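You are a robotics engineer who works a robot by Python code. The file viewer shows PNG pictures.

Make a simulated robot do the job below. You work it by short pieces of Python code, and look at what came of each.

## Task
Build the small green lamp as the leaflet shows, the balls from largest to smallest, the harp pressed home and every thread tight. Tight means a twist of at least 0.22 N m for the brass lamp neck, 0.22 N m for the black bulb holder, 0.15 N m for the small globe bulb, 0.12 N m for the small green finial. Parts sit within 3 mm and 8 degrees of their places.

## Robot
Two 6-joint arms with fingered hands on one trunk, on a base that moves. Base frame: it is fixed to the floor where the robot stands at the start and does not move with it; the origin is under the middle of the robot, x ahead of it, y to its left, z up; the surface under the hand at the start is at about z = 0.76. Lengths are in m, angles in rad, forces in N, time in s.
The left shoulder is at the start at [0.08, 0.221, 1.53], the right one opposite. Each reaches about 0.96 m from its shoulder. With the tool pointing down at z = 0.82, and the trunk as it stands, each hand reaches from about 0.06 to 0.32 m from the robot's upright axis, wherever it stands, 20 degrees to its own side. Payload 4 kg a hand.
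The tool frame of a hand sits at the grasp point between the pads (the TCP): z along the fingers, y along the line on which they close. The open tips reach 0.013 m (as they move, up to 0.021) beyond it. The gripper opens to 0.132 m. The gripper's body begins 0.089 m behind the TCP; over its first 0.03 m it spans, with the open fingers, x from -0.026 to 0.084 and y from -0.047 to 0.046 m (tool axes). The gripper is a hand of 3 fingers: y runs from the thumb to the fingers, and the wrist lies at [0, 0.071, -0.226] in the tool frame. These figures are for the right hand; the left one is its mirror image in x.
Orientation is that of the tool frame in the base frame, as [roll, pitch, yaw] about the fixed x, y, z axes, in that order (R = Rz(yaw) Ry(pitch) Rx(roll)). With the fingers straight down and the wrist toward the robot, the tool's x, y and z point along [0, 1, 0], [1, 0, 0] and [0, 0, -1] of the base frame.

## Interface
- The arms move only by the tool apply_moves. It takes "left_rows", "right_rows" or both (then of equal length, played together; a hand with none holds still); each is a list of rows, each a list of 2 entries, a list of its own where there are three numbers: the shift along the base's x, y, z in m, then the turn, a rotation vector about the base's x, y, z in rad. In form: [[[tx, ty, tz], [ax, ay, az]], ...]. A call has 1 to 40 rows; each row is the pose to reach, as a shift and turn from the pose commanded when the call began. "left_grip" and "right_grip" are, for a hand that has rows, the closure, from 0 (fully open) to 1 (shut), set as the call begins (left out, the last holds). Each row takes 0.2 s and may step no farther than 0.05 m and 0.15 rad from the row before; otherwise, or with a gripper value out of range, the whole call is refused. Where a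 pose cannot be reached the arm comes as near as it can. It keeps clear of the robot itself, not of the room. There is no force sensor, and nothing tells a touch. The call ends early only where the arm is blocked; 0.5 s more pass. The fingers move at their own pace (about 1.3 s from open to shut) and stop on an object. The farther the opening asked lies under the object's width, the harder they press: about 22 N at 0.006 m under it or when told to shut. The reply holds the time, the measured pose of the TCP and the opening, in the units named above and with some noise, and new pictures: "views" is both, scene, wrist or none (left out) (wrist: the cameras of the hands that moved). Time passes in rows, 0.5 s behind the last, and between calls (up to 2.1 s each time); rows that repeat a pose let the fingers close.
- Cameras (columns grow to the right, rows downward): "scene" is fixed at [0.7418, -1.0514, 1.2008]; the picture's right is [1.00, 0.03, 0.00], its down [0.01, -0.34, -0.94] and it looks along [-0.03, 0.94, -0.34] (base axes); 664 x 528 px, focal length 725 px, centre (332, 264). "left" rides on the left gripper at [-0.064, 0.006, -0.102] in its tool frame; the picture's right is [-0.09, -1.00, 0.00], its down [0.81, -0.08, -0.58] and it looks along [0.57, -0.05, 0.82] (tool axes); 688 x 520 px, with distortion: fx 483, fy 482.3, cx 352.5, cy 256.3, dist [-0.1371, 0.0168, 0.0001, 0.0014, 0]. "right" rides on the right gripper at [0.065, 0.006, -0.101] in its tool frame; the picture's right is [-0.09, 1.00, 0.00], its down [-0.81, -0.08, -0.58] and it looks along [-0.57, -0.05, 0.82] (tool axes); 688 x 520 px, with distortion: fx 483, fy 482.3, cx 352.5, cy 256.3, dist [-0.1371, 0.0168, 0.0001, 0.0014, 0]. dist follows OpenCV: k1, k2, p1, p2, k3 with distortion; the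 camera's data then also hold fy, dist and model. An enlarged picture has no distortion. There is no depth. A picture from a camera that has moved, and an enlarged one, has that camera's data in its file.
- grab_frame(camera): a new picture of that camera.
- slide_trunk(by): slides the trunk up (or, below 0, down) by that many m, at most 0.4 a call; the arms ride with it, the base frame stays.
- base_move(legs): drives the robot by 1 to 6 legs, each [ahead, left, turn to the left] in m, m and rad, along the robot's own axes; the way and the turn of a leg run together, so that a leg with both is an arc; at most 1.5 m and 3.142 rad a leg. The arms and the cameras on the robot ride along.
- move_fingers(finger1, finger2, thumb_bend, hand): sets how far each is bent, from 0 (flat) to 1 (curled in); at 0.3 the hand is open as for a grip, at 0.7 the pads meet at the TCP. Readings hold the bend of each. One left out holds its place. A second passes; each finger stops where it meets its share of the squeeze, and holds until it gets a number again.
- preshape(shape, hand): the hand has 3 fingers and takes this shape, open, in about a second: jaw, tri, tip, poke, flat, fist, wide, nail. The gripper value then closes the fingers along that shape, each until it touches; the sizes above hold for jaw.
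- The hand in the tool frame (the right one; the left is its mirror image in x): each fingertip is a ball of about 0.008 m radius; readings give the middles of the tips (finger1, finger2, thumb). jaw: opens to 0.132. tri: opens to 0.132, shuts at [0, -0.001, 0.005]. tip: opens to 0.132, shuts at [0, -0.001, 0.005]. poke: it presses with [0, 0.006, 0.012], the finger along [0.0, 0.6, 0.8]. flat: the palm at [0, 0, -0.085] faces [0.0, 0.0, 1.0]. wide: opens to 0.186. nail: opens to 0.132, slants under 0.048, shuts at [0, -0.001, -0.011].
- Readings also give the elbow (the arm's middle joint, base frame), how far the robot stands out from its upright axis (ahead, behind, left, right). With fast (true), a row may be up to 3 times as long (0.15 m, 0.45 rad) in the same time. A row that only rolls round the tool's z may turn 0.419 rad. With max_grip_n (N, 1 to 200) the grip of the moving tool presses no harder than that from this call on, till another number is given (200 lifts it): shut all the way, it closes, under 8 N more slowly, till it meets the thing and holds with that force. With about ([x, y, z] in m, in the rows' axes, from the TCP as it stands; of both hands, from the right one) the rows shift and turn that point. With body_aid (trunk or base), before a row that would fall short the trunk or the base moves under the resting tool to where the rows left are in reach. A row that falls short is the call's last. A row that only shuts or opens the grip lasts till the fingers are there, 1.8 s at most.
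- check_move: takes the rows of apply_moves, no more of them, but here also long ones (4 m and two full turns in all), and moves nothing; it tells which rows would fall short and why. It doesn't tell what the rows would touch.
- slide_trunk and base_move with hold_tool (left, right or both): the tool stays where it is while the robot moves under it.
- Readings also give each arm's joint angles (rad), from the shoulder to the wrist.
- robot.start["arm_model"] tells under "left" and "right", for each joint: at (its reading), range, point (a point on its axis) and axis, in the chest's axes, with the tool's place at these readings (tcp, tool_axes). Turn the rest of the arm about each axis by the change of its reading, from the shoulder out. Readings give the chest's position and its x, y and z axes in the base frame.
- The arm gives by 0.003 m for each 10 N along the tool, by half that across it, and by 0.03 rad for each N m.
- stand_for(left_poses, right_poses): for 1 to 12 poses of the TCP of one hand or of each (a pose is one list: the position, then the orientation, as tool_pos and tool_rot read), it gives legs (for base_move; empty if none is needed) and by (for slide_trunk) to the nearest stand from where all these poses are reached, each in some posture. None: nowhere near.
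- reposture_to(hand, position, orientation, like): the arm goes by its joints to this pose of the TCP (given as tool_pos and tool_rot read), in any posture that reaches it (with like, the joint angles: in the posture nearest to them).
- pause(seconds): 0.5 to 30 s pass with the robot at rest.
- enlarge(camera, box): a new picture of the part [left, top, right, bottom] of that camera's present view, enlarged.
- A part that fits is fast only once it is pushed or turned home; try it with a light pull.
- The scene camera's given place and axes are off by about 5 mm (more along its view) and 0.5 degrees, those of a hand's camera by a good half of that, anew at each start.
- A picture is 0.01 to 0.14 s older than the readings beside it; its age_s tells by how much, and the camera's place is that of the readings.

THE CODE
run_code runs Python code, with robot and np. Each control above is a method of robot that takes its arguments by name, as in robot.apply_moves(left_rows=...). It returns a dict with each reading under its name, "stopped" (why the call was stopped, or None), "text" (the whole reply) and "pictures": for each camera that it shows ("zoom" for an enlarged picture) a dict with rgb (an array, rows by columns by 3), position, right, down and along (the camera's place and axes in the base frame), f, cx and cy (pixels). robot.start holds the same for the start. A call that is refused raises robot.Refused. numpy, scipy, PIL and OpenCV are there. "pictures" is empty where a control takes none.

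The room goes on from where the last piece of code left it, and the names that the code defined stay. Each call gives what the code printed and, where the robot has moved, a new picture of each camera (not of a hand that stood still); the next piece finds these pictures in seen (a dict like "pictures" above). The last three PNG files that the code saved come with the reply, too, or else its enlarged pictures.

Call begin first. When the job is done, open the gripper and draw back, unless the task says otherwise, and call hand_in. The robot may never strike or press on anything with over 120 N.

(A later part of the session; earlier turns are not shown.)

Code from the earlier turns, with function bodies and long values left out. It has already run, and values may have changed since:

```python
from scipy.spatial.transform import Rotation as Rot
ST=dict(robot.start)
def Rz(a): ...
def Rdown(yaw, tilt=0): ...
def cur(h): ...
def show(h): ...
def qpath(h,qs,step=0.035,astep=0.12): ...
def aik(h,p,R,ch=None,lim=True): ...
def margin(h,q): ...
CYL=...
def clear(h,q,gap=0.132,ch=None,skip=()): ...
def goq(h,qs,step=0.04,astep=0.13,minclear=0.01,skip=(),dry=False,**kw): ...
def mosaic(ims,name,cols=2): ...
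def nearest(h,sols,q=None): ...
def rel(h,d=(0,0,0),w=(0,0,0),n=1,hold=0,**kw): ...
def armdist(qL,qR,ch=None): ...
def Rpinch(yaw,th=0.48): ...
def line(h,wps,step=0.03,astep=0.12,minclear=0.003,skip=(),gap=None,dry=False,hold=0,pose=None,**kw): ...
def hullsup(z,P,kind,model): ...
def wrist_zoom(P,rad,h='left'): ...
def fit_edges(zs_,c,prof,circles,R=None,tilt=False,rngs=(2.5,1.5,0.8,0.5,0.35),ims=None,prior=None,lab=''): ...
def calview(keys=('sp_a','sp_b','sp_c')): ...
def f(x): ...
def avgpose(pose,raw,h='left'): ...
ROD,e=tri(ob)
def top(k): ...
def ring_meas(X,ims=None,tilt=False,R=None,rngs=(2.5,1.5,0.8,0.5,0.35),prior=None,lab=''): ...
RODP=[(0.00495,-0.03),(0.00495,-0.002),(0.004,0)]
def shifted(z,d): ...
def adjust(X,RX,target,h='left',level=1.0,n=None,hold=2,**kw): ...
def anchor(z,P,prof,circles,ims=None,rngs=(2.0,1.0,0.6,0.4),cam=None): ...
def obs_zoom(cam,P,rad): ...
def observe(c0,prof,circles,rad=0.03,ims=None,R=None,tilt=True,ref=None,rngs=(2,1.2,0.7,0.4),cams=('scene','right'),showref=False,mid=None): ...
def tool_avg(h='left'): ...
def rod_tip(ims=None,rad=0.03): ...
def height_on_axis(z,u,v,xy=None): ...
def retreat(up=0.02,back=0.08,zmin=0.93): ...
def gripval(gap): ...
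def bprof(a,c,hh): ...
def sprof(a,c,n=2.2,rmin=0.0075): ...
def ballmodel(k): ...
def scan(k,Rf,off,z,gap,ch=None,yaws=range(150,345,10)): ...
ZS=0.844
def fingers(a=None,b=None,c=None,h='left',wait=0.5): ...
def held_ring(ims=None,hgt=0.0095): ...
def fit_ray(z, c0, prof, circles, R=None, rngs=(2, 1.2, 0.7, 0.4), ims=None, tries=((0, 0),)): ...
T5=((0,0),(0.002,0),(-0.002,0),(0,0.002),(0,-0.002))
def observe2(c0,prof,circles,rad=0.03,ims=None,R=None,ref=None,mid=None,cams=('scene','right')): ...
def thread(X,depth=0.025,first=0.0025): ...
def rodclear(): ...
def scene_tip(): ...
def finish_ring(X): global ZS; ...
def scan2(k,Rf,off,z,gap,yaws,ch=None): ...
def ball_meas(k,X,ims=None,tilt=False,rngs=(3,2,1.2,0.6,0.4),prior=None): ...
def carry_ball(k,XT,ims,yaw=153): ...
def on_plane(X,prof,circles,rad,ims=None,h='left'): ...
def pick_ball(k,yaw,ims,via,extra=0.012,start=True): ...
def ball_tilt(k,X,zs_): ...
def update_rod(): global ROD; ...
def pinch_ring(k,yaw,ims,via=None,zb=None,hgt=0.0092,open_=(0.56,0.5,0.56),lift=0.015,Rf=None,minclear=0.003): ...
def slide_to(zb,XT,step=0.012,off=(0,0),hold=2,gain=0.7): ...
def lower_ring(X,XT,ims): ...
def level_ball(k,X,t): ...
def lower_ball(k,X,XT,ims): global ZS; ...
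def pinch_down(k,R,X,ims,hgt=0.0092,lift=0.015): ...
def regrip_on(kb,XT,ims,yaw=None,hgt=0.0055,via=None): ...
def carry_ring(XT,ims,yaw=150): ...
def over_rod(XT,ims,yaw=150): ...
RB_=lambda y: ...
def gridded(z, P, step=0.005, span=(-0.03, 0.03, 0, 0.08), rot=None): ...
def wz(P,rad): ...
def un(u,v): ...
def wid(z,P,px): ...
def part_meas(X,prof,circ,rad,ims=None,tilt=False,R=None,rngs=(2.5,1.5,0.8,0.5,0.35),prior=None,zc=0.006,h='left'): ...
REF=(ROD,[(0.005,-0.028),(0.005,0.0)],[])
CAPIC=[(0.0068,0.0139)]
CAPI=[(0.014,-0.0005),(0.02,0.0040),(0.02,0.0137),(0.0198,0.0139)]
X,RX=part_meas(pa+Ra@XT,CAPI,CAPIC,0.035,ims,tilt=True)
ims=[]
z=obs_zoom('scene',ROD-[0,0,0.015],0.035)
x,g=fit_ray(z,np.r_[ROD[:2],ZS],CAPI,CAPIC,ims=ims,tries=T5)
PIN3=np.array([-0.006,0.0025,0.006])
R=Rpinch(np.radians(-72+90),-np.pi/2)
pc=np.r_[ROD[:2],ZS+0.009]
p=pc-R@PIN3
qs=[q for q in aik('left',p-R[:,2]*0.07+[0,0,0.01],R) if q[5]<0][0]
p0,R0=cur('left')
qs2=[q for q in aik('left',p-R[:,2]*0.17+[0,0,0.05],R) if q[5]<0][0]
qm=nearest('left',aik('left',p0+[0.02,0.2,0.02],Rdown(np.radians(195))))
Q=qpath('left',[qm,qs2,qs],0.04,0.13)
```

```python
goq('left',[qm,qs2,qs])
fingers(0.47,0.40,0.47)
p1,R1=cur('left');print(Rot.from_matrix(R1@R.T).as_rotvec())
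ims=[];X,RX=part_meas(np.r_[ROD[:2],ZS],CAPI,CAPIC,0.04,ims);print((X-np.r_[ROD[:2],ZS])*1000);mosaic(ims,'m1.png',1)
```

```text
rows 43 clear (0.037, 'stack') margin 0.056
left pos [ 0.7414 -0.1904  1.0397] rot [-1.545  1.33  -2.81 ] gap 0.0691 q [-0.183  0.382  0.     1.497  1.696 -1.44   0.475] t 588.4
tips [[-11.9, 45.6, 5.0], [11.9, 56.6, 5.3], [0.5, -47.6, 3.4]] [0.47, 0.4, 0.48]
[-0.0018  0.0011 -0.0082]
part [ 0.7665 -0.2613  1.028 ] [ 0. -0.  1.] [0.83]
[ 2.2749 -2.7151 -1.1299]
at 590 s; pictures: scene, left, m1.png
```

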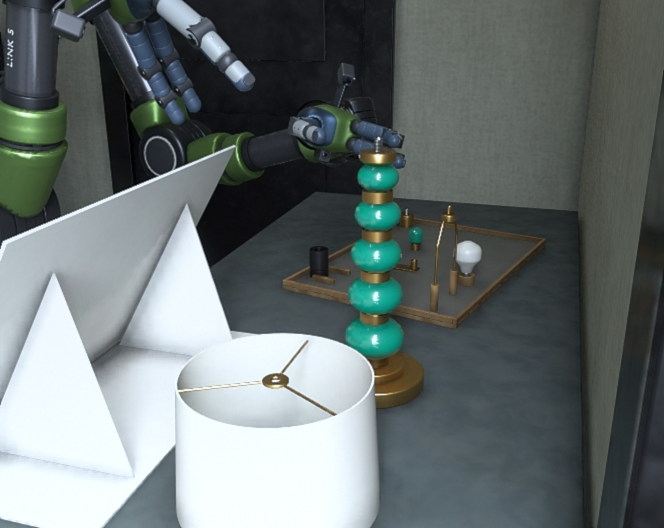

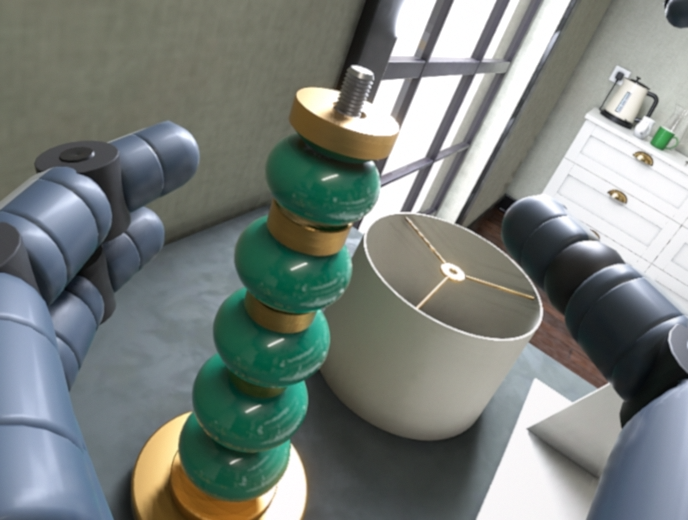

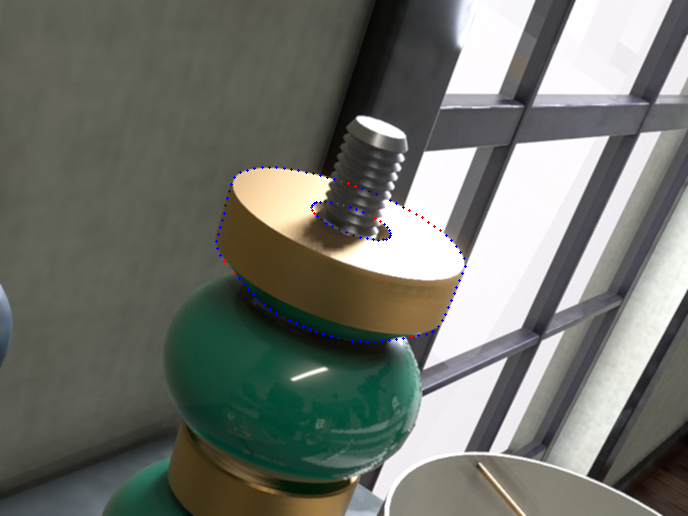

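```python
PIN3=np.array([-0.0058,0.002,0.0047])
p=pc-R@PIN3
line('left',[(p-R[:,2]*0.02,R),(p,R)],step=0.015,skip=('rod','stack','cap'),hold=2)
ims=[];X,RX=part_meas(np.r_[ROD[:2],ZS],CAPI,CAPIC,0.035,ims);print((X-np.r_[ROD[:2],ZS])*1000)
p1,R1=cur('left');print('in tool',(R1.T@(X+[0,0,0.009]-p1)*1000).round(1),'tips z',[round((p1+R1@t-X)[2]*1000,1) for t in ST['left_fingertips']])
ims.append(obs_zoom('scene',ROD-[0,0,0.015],0.06)['rgb'])
mosaic(ims,'m1.png',2)
```

```text
line 6 clear (0.058, 'board') margin 0.58 arms 0.118
part [ 0.7654 -0.2597  1.0288] [0. 0. 1.] [0.83]
[ 1.1926 -1.1856 -0.3547]
in tool [-3.8  2.5  7.5] tips z [np.float64(6.6), np.float64(-19.1), np.float64(16.7)]
at 591 s; pictures: scene, left, m1.png
```

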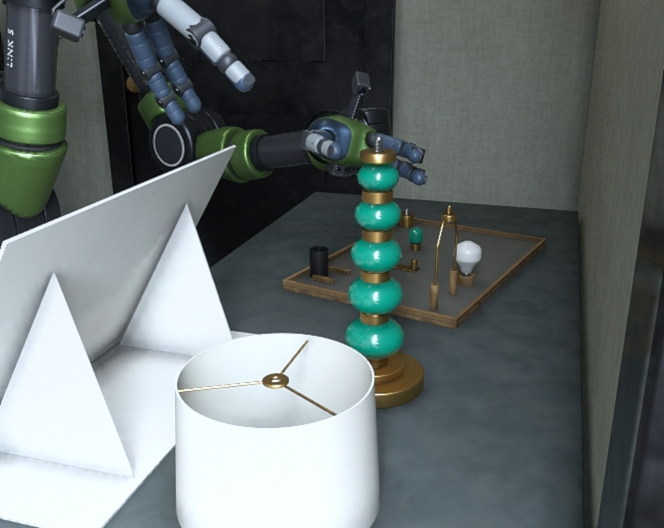

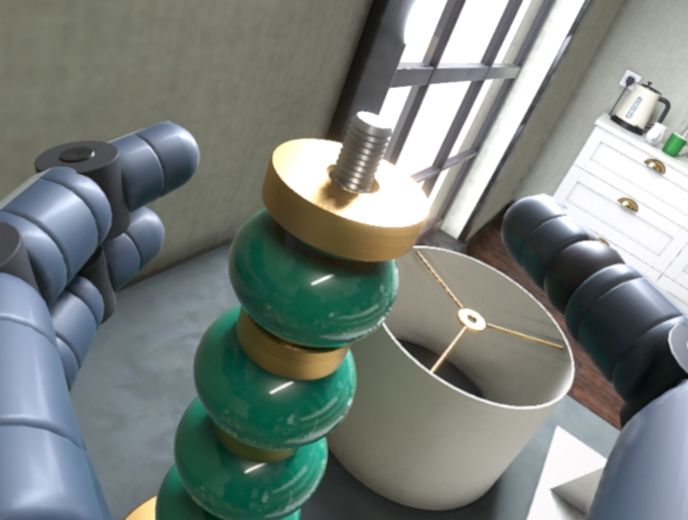

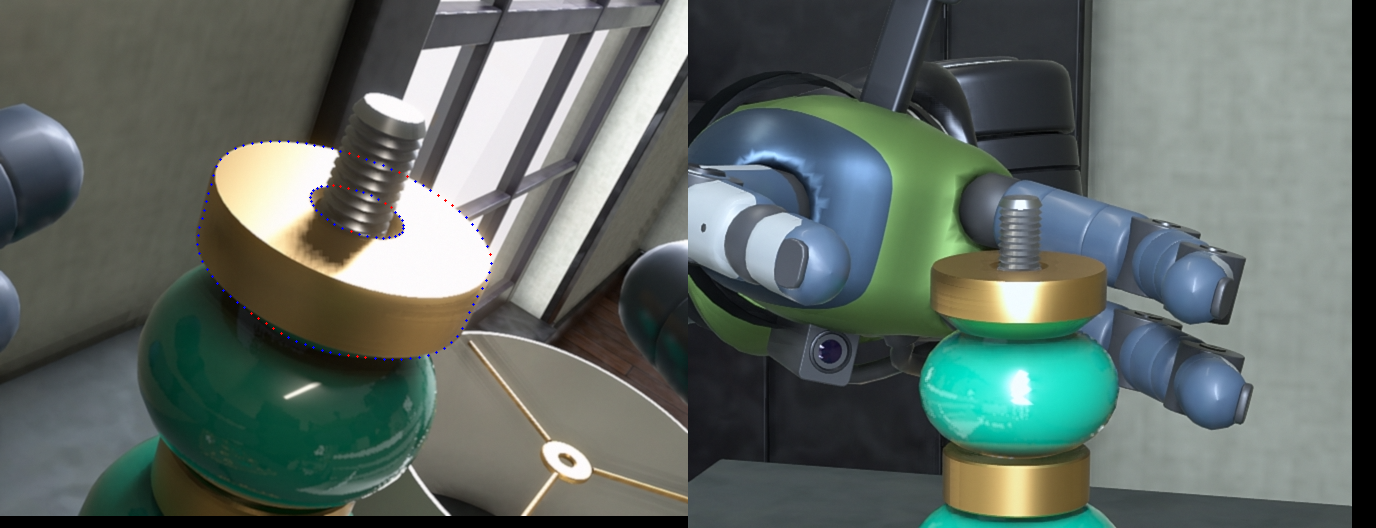

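```python
rel('left',R1@np.array([0.002,0.0005,0.002]),hold=2)
fingers(0.555,0.42,0.555)
ims=[];X,RX=part_meas(np.r_[ROD[:2],ZS],CAPI,CAPIC,0.035,ims);print((X-np.r_[ROD[:2],ZS])*1000)
p1,R1=cur('left');print('in tool',(R1.T@(X+[0,0,0.009]-p1)*1000).round(1),'tips z',[round((p1+R1@t-X)[2]*1000,1) for t in ST['left_fingertips']])
ims.append(obs_zoom('scene',ROD-[0,0,0.015],0.04)['rgb'])
ims.append(np.rot90(obs_zoom('right',ROD-[0,0,0.015],0.04)['rgb'],2))
mosaic(ims,'m1.png',2)
```

```text
tips [[-12.2, 32.2, 4.5], [12.1, 53.7, 4.2], [0.7, -33.4, 4.0]] [0.55, 0.42, 0.55]
part [ 0.7653 -0.2604  1.0294] [ 0. -0.  1.] [0.78]
[ 1.0612 -1.8471  0.2571]
in tool [-6.   2.9  5.7] tips z [np.float64(8.0), np.float64(-20.7), np.float64(11.2)]
at 594 s; pictures: scene, left, m1.png
```

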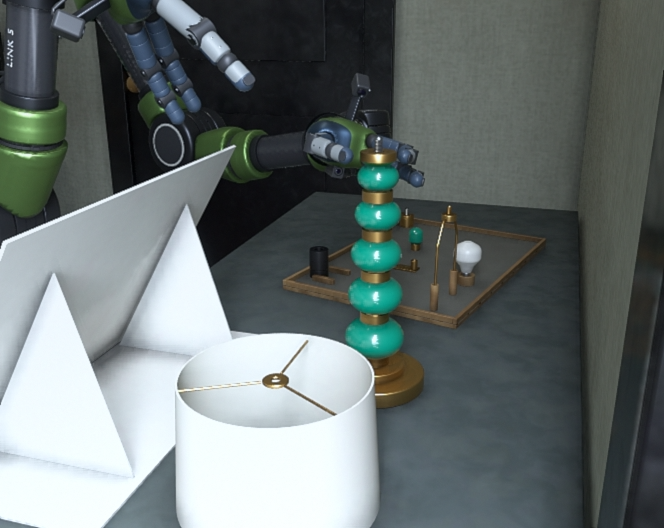

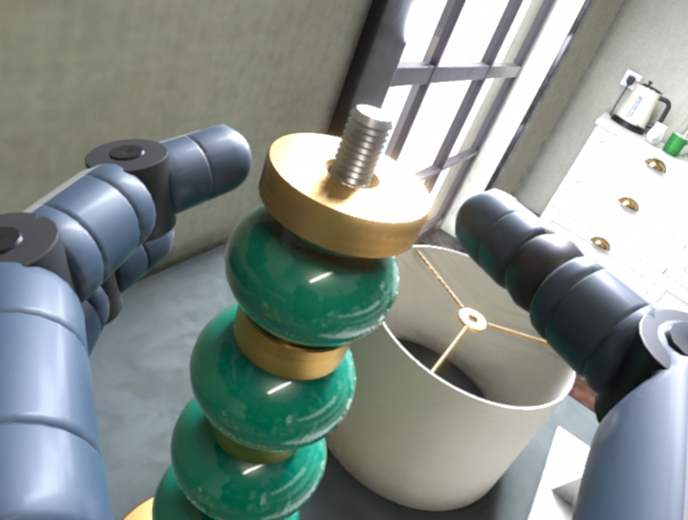

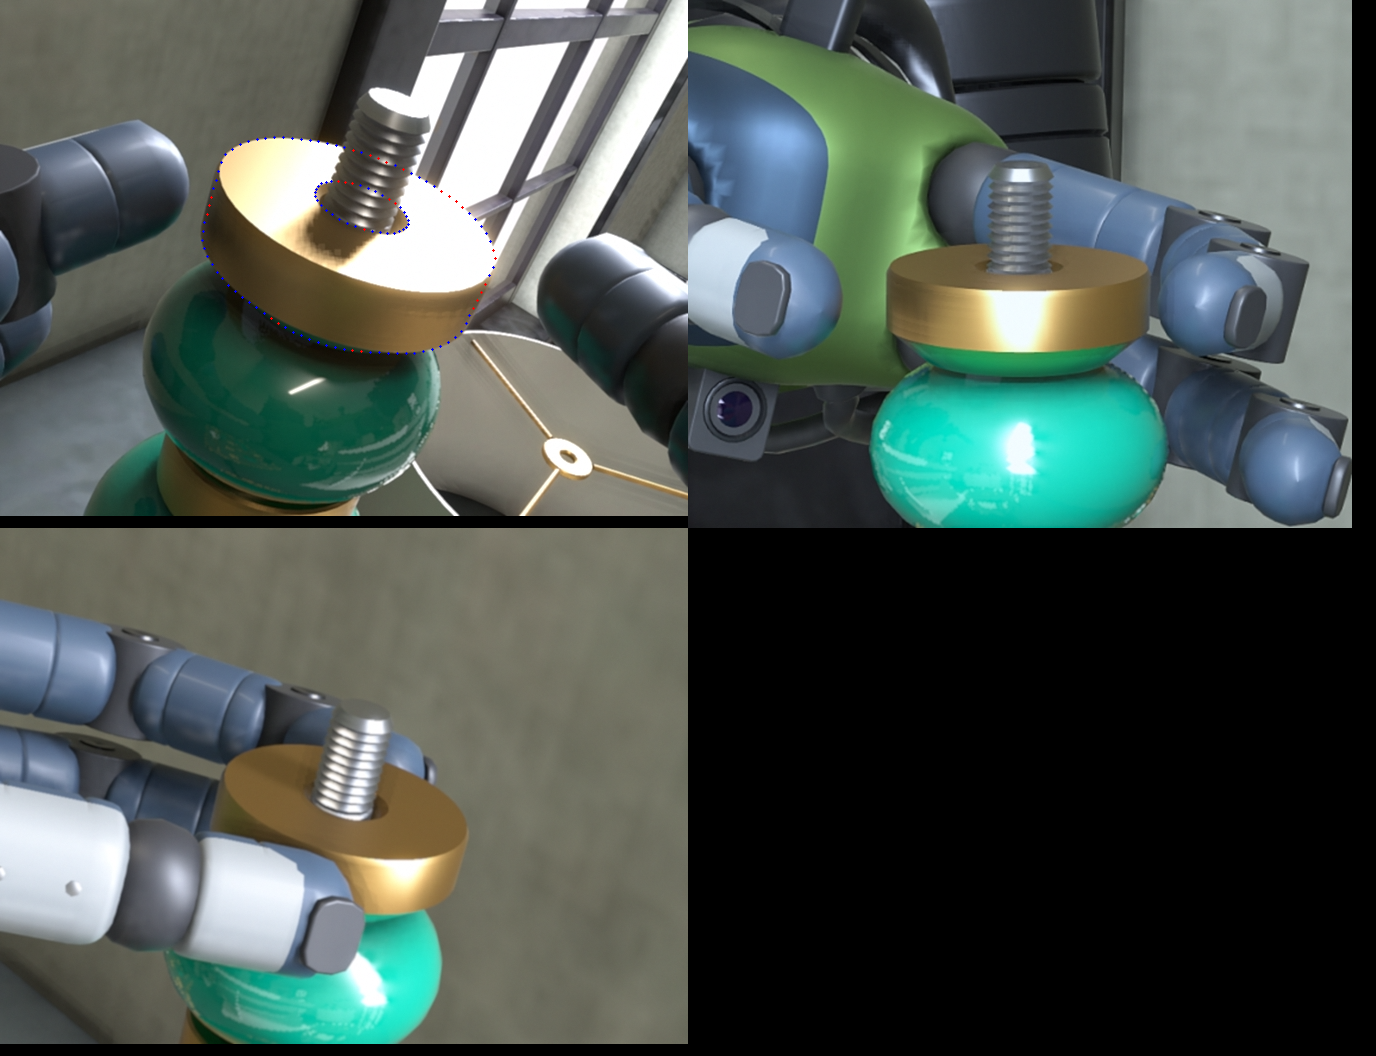

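```python
fingers(0.66,None,0.66,wait=1.0)
ims=[];X,RX=part_meas(np.r_[ROD[:2],ZS],CAPI,CAPIC,0.035,ims,tilt=True);print((X-np.r_[ROD[:2],ZS])*1000)
p1,R1=cur('left');print('in tool',(R1.T@(X+[0,0,0.009]-p1)*1000).round(1),'tips z',[round((p1+R1@t-X)[2]*1000,1) for t in ST['left_fingertips']])
XT=R1.T@(X-p1)
ims.append(obs_zoom('scene',ROD-[0,0,0.015],0.04)['rgb'])
mosaic(ims,'m1.png',2)
```

```text
tips [[-11.8, 30.7, 8.1], [12.1, 53.7, 4.2], [0.2, -19.4, 5.4]] [0.55, 0.42, 0.64]
part [ 0.7664 -0.2607  1.0287] [-0.0027  0.0018  1.    ] [0.84]
[ 2.1551 -2.1535 -0.5063]
in tool [-6.   6.1  5.5] tips z [np.float64(8.7), np.float64(-20.0), np.float64(9.1)]
at 596 s; pictures: scene, left, m1.png
```

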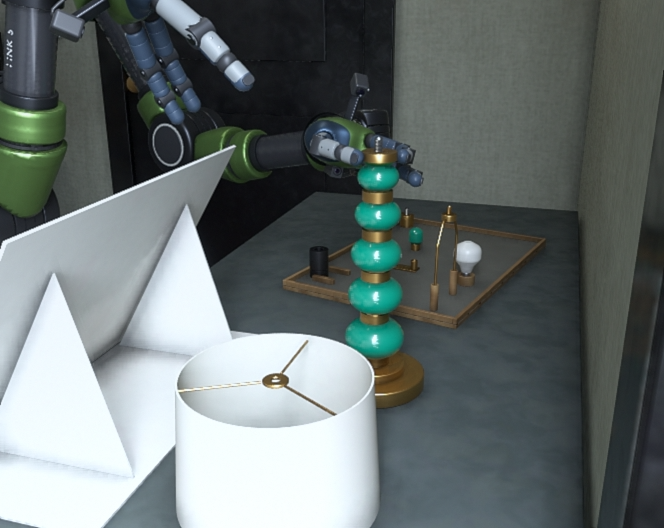

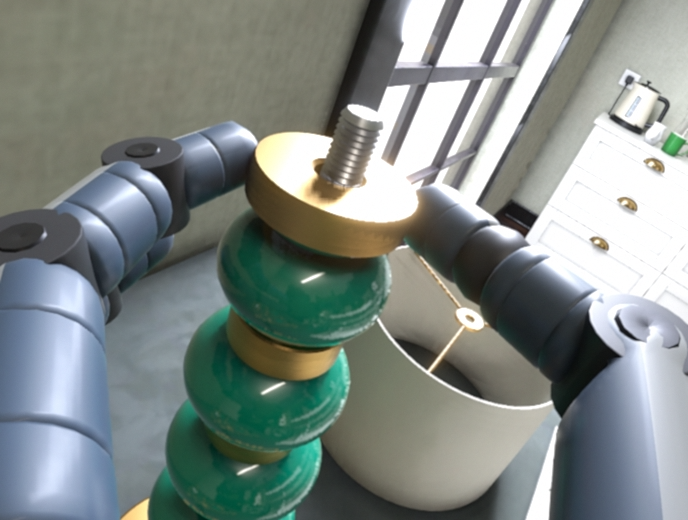

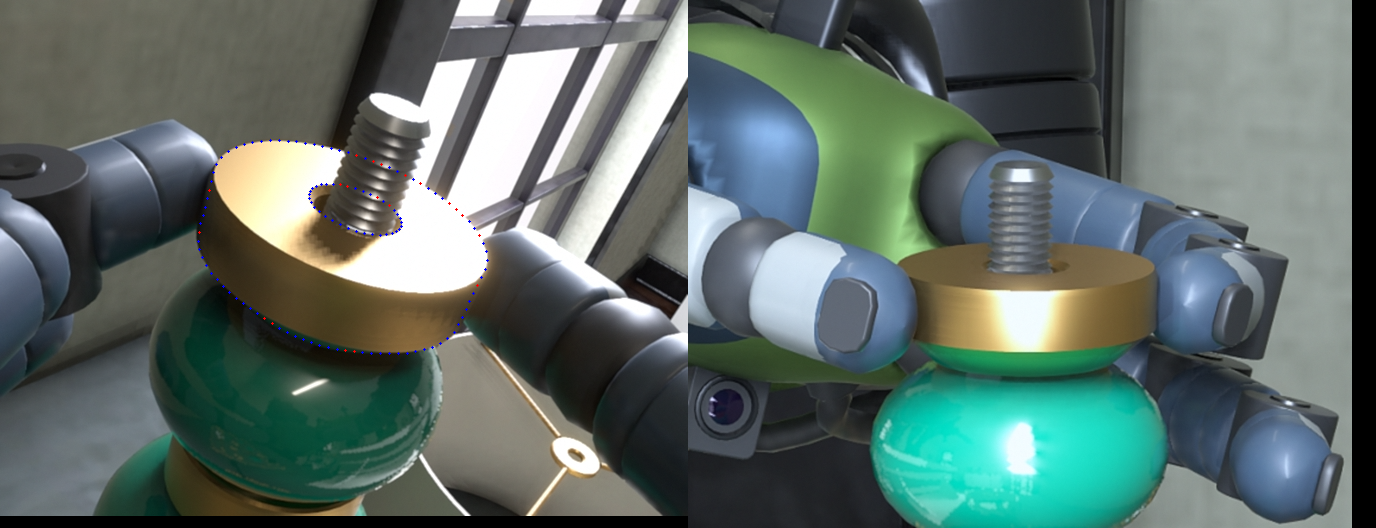

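```python
a=np.array([np.cos(np.radians(18)),np.sin(np.radians(18)),0])
rel('left',-a*0.002,hold=2)
ims=[];X,RX=part_meas(X,CAPI,CAPIC,0.035,ims,tilt=True);print((X-np.r_[ROD[:2],ZS])*1000)
p1,R1=cur('left');print('in tool',(R1.T@(X+[0,0,0.009]-p1)*1000).round(1),(np.array(ST['left_fingertips'])*1000).round(1))
XT=R1.T@(X-p1)
ims.append(obs_zoom('scene',ROD-[0,0,0.015],0.03)['rgb'])
mosaic(ims,'m1.png',2)
```

```text
part [ 0.7671 -0.2613  1.028 ] [-0.0049 -0.003   1.    ] [0.85]
[ 2.8296 -2.7191 -1.1606]
in tool [-6.2  6.8  5.4] [[-12.8  32.2   7.8]
 [ 12.1  53.7   4.2]
 [  0.2 -21.1   4.2]]
at 597 s; pictures: scene, m1.png
```

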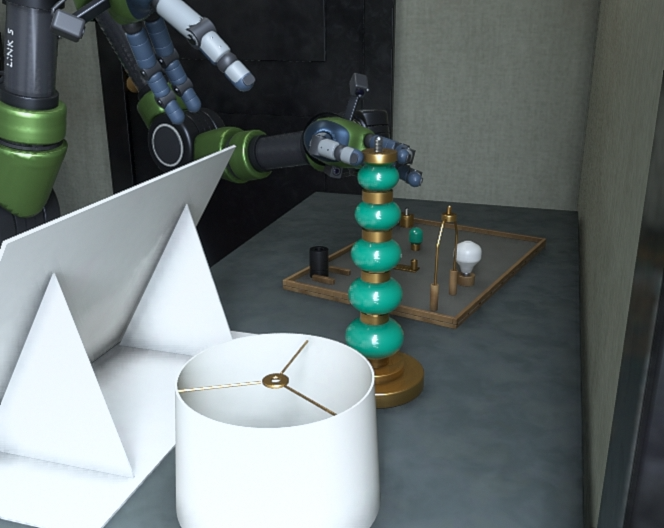

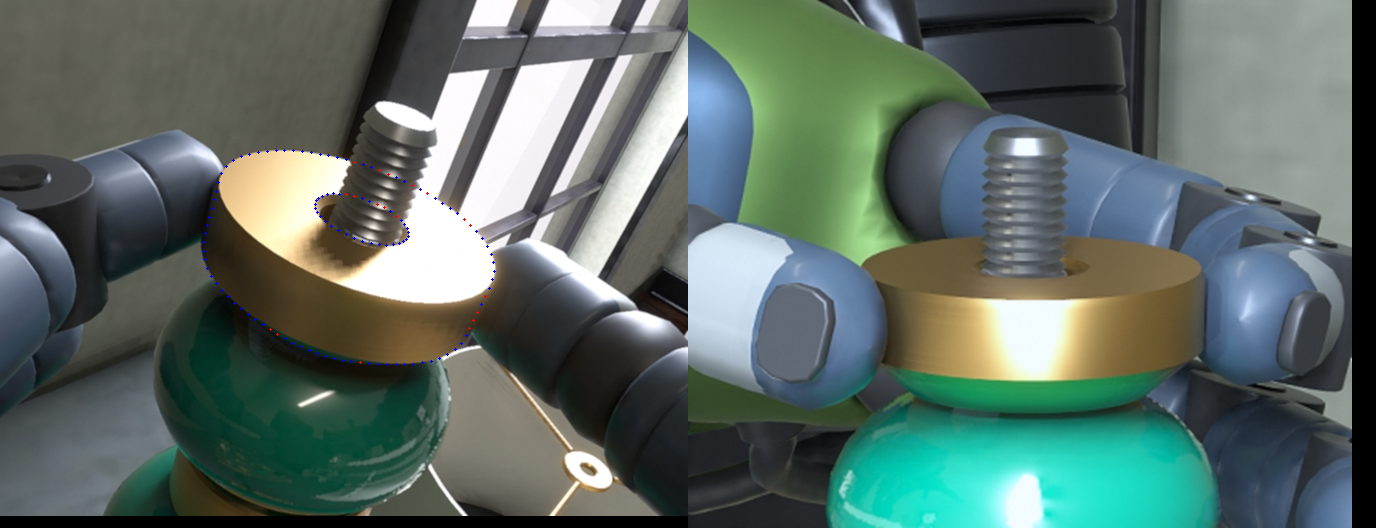

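```python
rel('left',-a*0.0015+[0,0,0.0015],hold=2)
ims=[];X,RX=part_meas(X,CAPI,CAPIC,0.035,ims,tilt=True);print((X-np.r_[ROD[:2],ZS])*1000)
p1,R1=cur('left');print('in tool',(R1.T@(X+[0,0,0.009]-p1)*1000).round(1),(np.array(ST['left_fingertips'])*1000).round(1))
XT=R1.T@(X-p1)
ims.append(obs_zoom('scene',ROD-[0,0,0.015],0.03)['rgb'])
mosaic(ims,'m1.png',2)
```

```text
part [ 0.7675 -0.2603  1.029 ] [-0.0069 -0.0012  1.    ] [0.81]
[ 3.2353 -1.753  -0.1751]
in tool [-6.3  8.4  5.4] [[-11.8  32.9   8.1]
 [ 12.1  53.7   4.2]
 [  0.  -18.3   2.8]]
at 597 s; pictures: scene, m1.png
```

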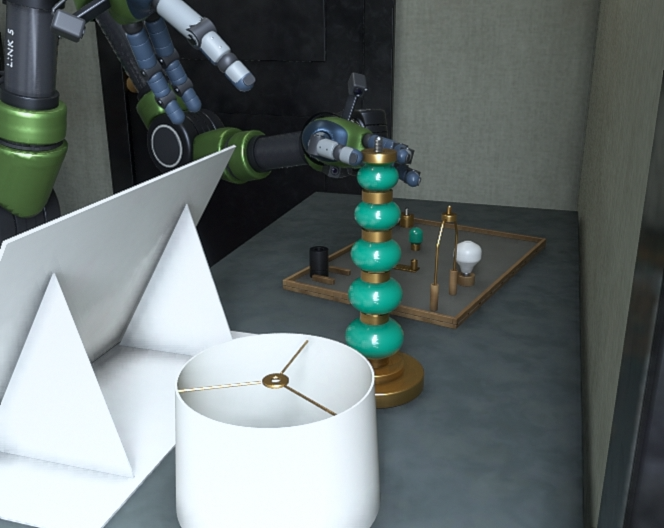

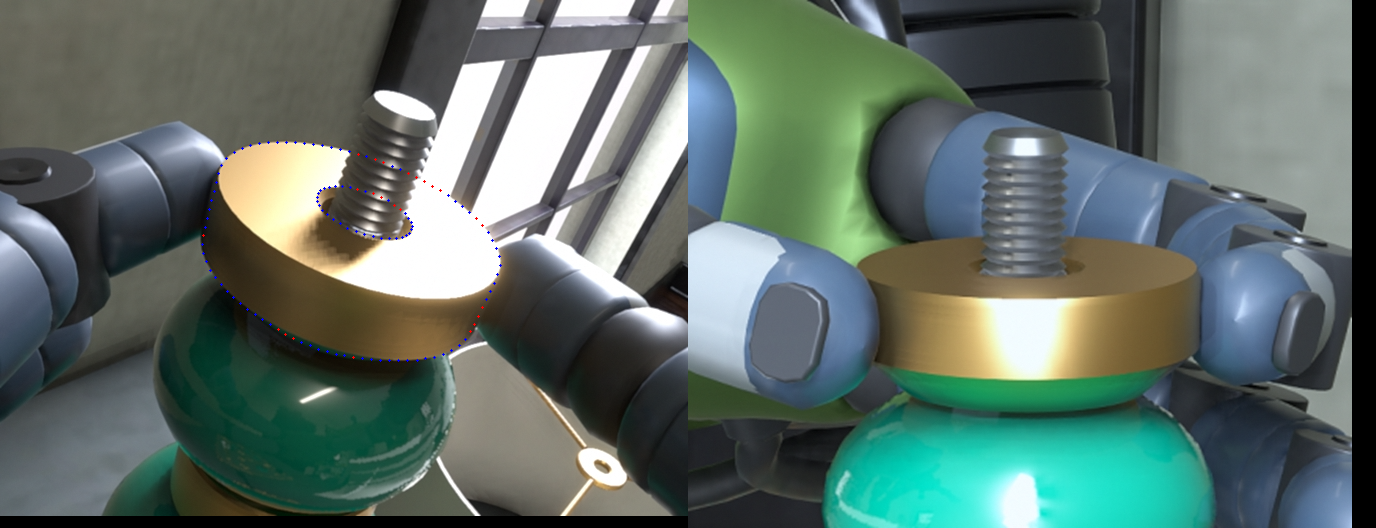

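```python
rel('left',[0,0,0.012],n=4,hold=1)
p1,R1=cur('left');ims=[];X,RX=part_meas(p1+R1@XT,CAPI,CAPIC,0.035,ims,tilt=True);print((X-np.r_[ROD[:2],ZS])*1000)
print('in tool',(R1.T@(X+[0,0,0.009]-p1)*1000).round(1),(np.array(ST['left_fingertips'])*1000).round(1))
ims.append(obs_zoom('scene',ROD-[0,0,0.015],0.03)['rgb'])
mosaic(ims,'m1.png',2)
```

```text
part [ 0.7678 -0.2596  1.0409] [-0.0019 -0.0002  1.    ] [0.76]
[ 3.5592 -1.0281 11.6901]
in tool [-5.8  8.4  5.2] [[-11.8  32.9   8.1]
 [ 12.1  53.7   4.2]
 [  0.  -18.3   2.8]]
at 599 s; pictures: scene, left, m1.png
```

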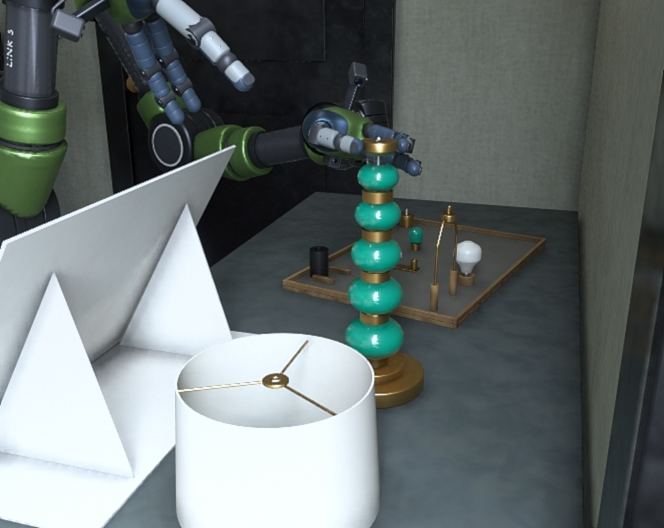

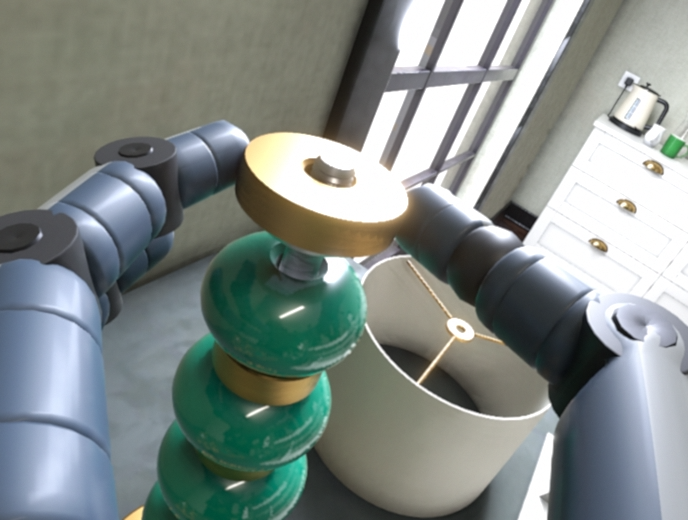

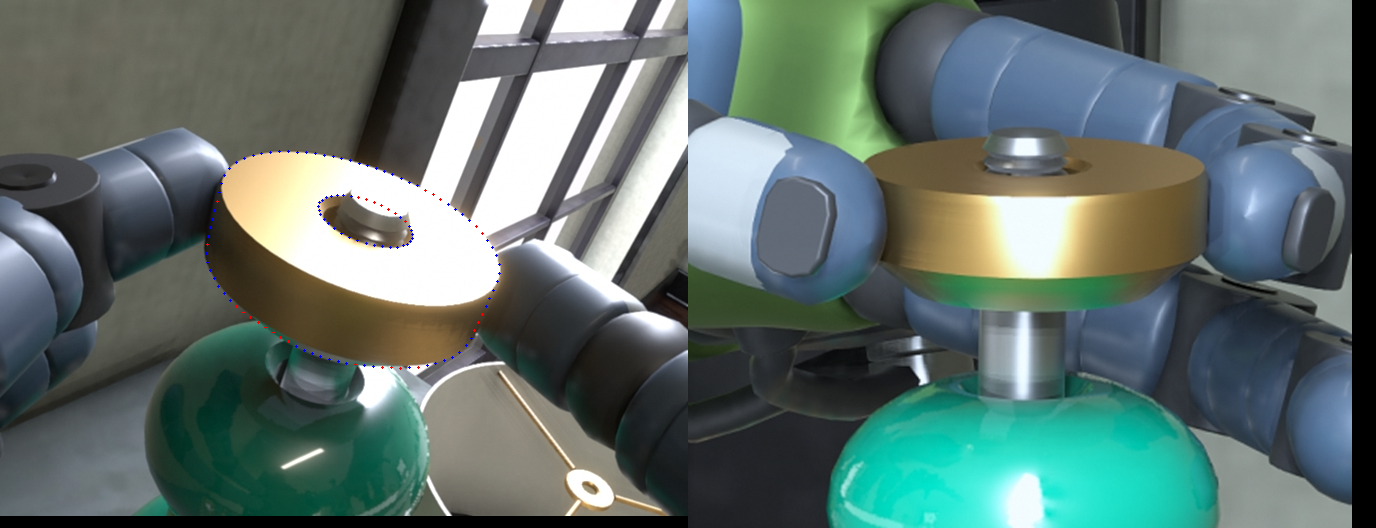

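```python
rel('left',[0,0,0.045],n=8,hold=1)
p1,R1=cur('left');ims=[];X,RX=part_meas(p1+R1@XT,CAPI,CAPIC,0.035,ims,tilt=True)
XC=R1.T@(X+[0,0,0.009]-p1);AXT=R1.T@RX[:,2]
print('in tool',(XC*1000).round(1),AXT,(np.array(ST['left_fingertips'])*1000).round(1))
CYL.pop('cap',None)
R2=Rpinch(np.radians(-100-90),np.pi/2)
C0=p1+R1@XC;Cm=np.r_[ROD[:2]+[0.0,0.07],1.10]
for s in(1,-1):
    wps=[(Cm-R1@XC,R1)]
    for k in range(1,7):
        Rk=Rz(np.radians(-28)*k/6)@R1@Rz(s*np.pi*k/6);wps.append((Cm-Rk@XC,Rk))
    print(s,Rot.from_matrix(Rk@R2.T).as_rotvec())
    try: line('left',wps,step=0.02,astep=0.1,dry=True)
    except AssertionError as e: print(e)
```

```text
part [ 0.7682 -0.2603  1.0854] [-0.0068 -0.0054  1.    ] [0.81]
in tool [-6.   8.9  5.5] [-0.9689 -0.2473  0.0051] [[-12.2  34.    8.2]
 [ 12.1  53.7   4.2]
 [  0.  -18.3   2.8]]
1 [-0.0016  0.0029 -0.0001]
line 40 clear (0.018, 'rod') margin 0.24 arms 0.113
-1 [-0.0016  0.0029 -0.0001]
('jump', array([-0.2001,  0.3812,  0.    ,  1.6317,  1.5691, -0.4892,  2.8515]), array([-0.1982,  0.3861,  0.    ,  1.6391, -1.7047,  0.4936, -0.0957]))
at 601 s; pictures: scene, left, 1281_zoom.png
```

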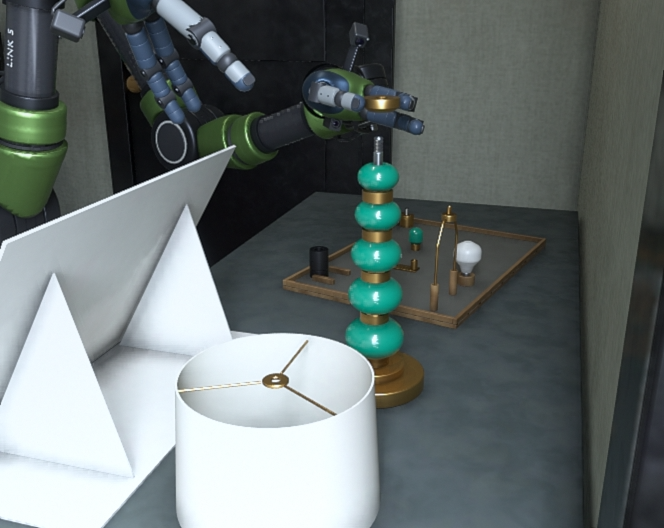

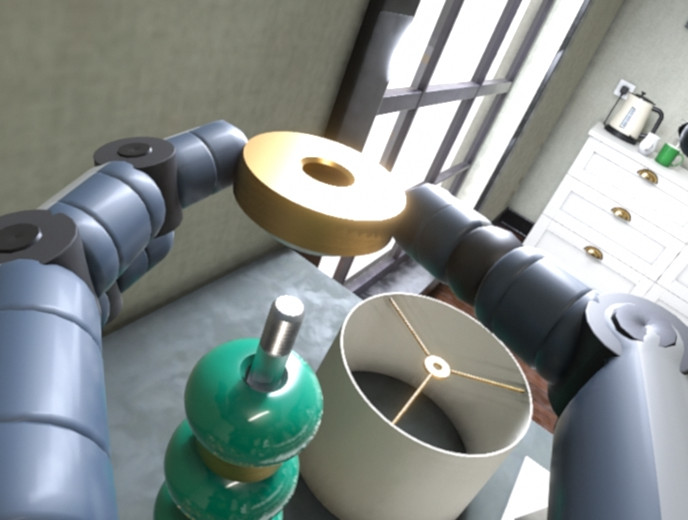

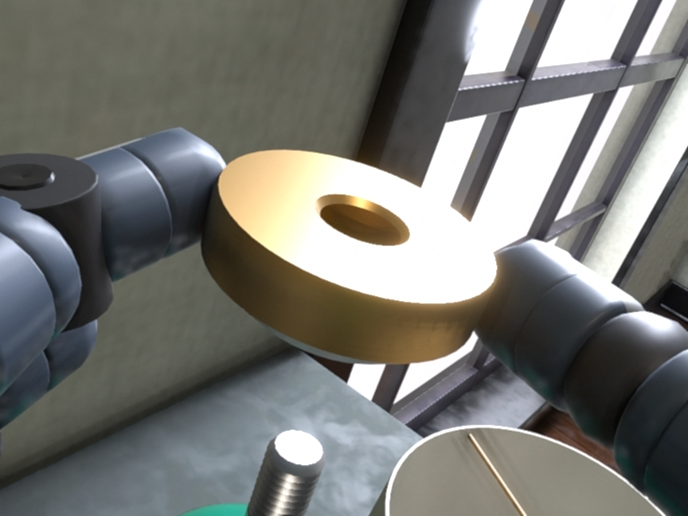

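```python
s=1;wps=[(Cm-R1@XC,R1)]
for k in range(1,7):
    Rk=Rz(np.radians(-28)*k/6)@R1@Rz(s*np.pi*k/6);wps.append((Cm-Rk@XC,Rk))
def pinchgap(h='left'):
    t=np.array(ST[h+'_fingertips']);return np.linalg.norm(t[0]-t[2])
line('left',wps[:4],step=0.015,astep=0.09);print(pinchgap());assert pinchgap()>0.048
line('left',wps[4:],step=0.015,astep=0.09,hold=1);print(pinchgap());show('left')
CAPP=[(0.0198,0),(0.02,0.0002),(0.02,0.0099),(0.014,0.0144)];CAPC=[(0.0068,0.0)]
p1,R1=cur('left');ims=[];X,RX=part_meas(p1+R1@XC-[0,0,0.0049],CAPP,CAPC,0.035,ims,tilt=True);XT=R1.T@(X-p1);print(XT*1000)
mosaic(ims,'m1.png',1)
```

```text
line 23 clear (0.016, 'rod') margin 0.24 arms 0.112
0.05397490157471341
line 18 clear (0.043, 'stack') margin 0.31 arms 0.180
0.05397490157471341
left pos [ 0.7754 -0.1844  1.1032] rot [ 1.558 -1.329 -0.163] gap 0.0378 q [-0.169  0.483  0.     1.639  0.799 -0.913 -2.051] t 609.8
part [ 0.7645 -0.1876  1.0943] [-0.0042  0.0273  0.9996] [0.84]
[-11.1127   7.6811   5.0635]
at 610 s; pictures: scene, left, m1.png
```

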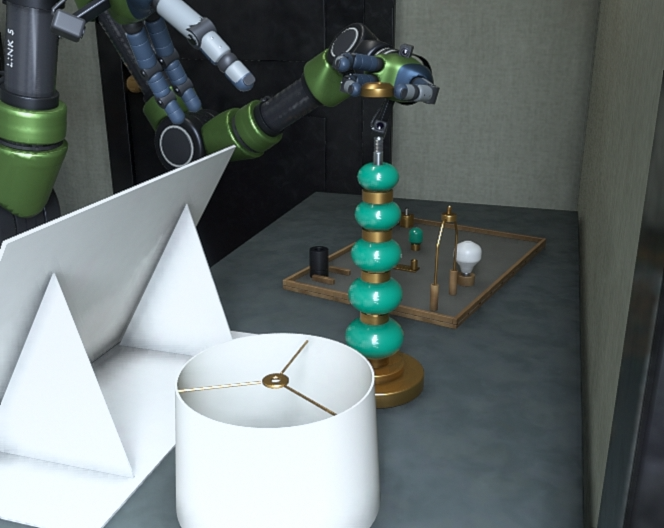

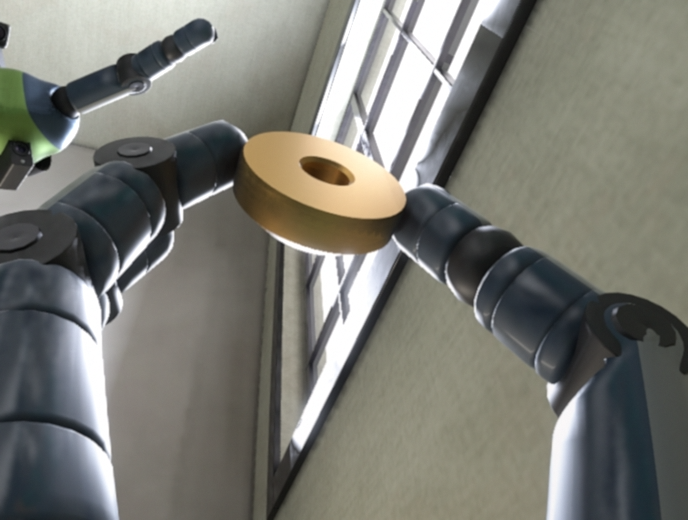

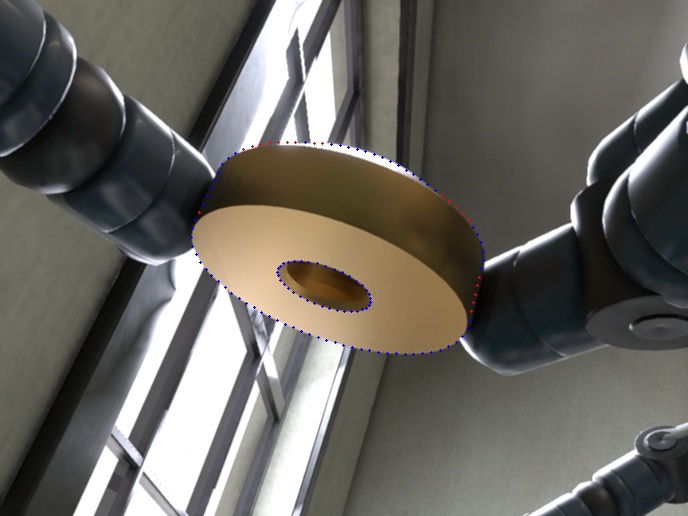

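```python
adjust(X,RX,ROD+[0,0,0.02],level=0.7,n=8)
p1,R1=cur('left');X,RX=part_meas(p1+R1@XT,CAPP,CAPC,0.035,None,tilt=True);XT=R1.T@(X-p1)
adjust(X,RX,ROD+[0,0,0.006],level=0.5)
p1,R1=cur('left');ims=[]
z=wrist_zoom(ROD,0.035);X,RX,inl=fit_edges(z,p1+R1@XT,CAPP,CAPC,tilt=True,ims=ims);XT=R1.T@(X-p1)
Xr,_,inl2=fit_edges(z,ROD,RODP,[],ims=ims,prior=[10,10,10]);print((X-ROD)*1000,(Xr-ROD)*1000,RX[:,2],inl,inl2)
Xo=observe2(X,CAPP,[(0.0068,0.0144)],0.035,ims,ref=REF)
mosaic(ims,'m1.png',2)
```

```text
part [ 0.7633 -0.2602  1.0774] [-0.0039  0.0123  0.9999] [0.88]
[2.1356 1.155  5.8829] [1.2203 7.6061 0.4258] [-0.0062  0.0055  1.    ] [0.82] [0.7]
scene anchor 0.15 [0.71]; right anchor 0.39 [0.67]; part - ref [1.51 1.91 5.1 ] z2 2.8 [0.71, 0.56]
at 613 s; pictures: scene, left, m1.png
```

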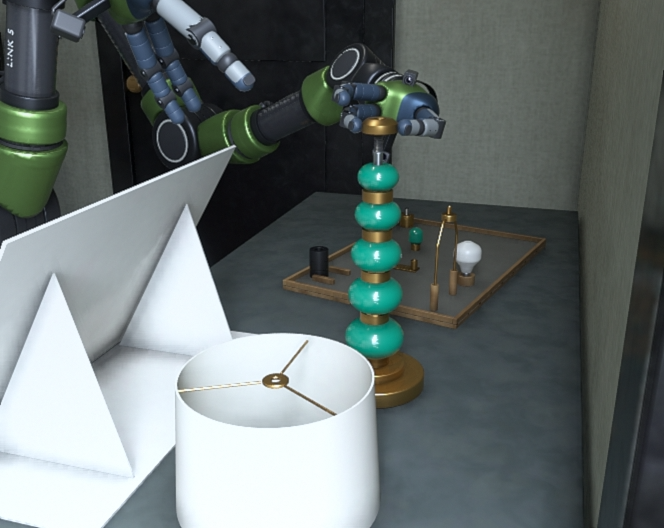

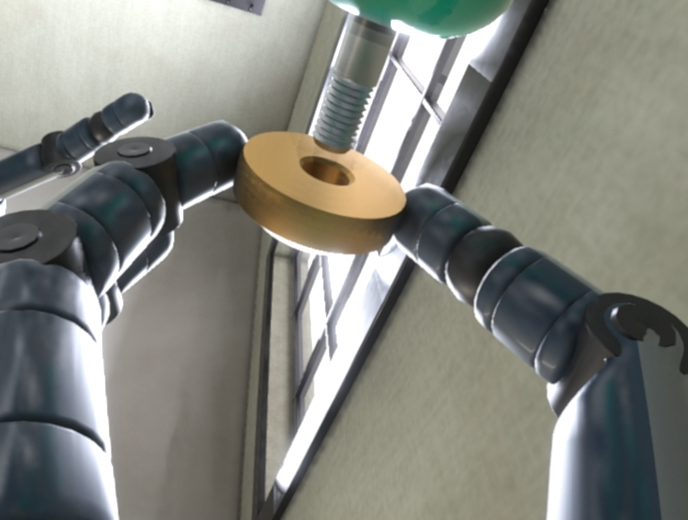

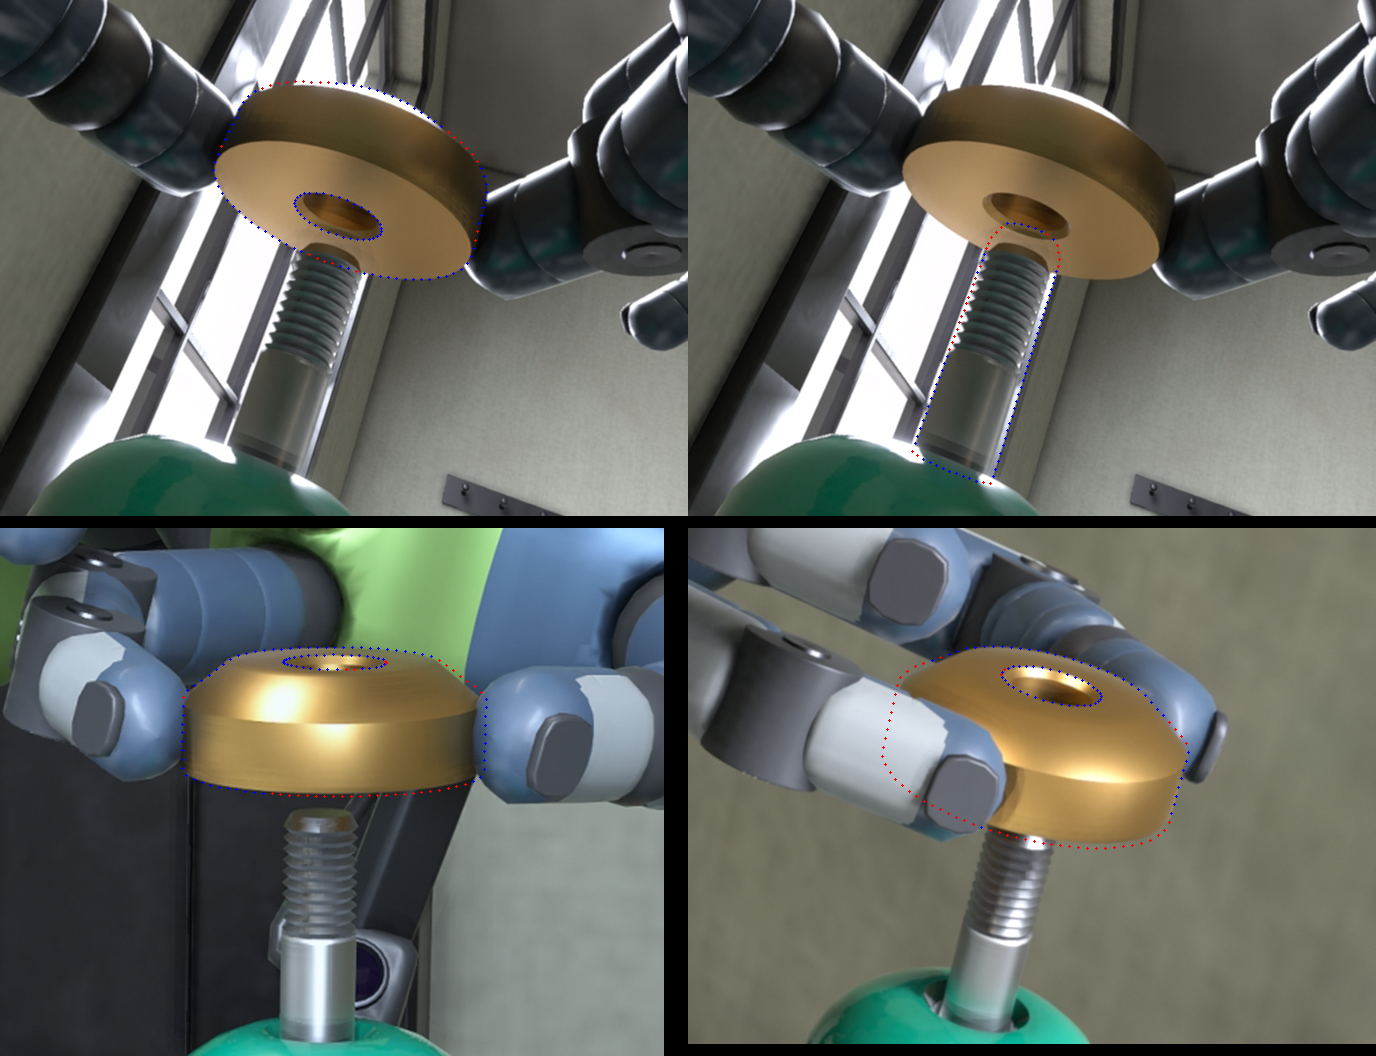

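```python
CAPP=[(0.0198,0),(0.02,0.0002),(0.02,0.0095),(0.0135,0.014)]
rel('left',[-0.0016,-0.0018,-0.002],hold=2)
ims=[];Xo=observe2(ROD+[0,0,0.0035],CAPP,[(0.0068,0.014)],0.035,ims,ref=REF)
ims.append(np.rot90(wrist_zoom(ROD,0.03)['rgb'],2))
mosaic(ims,'m1.png',2)
```

```text
scene anchor 0.15 [0.73]; right anchor 0.34 [0.69]; part - ref [-0.6   0.52  4.08] z2 2.3 [0.94, 0.73]
at 614 s; pictures: scene, m1.png
```

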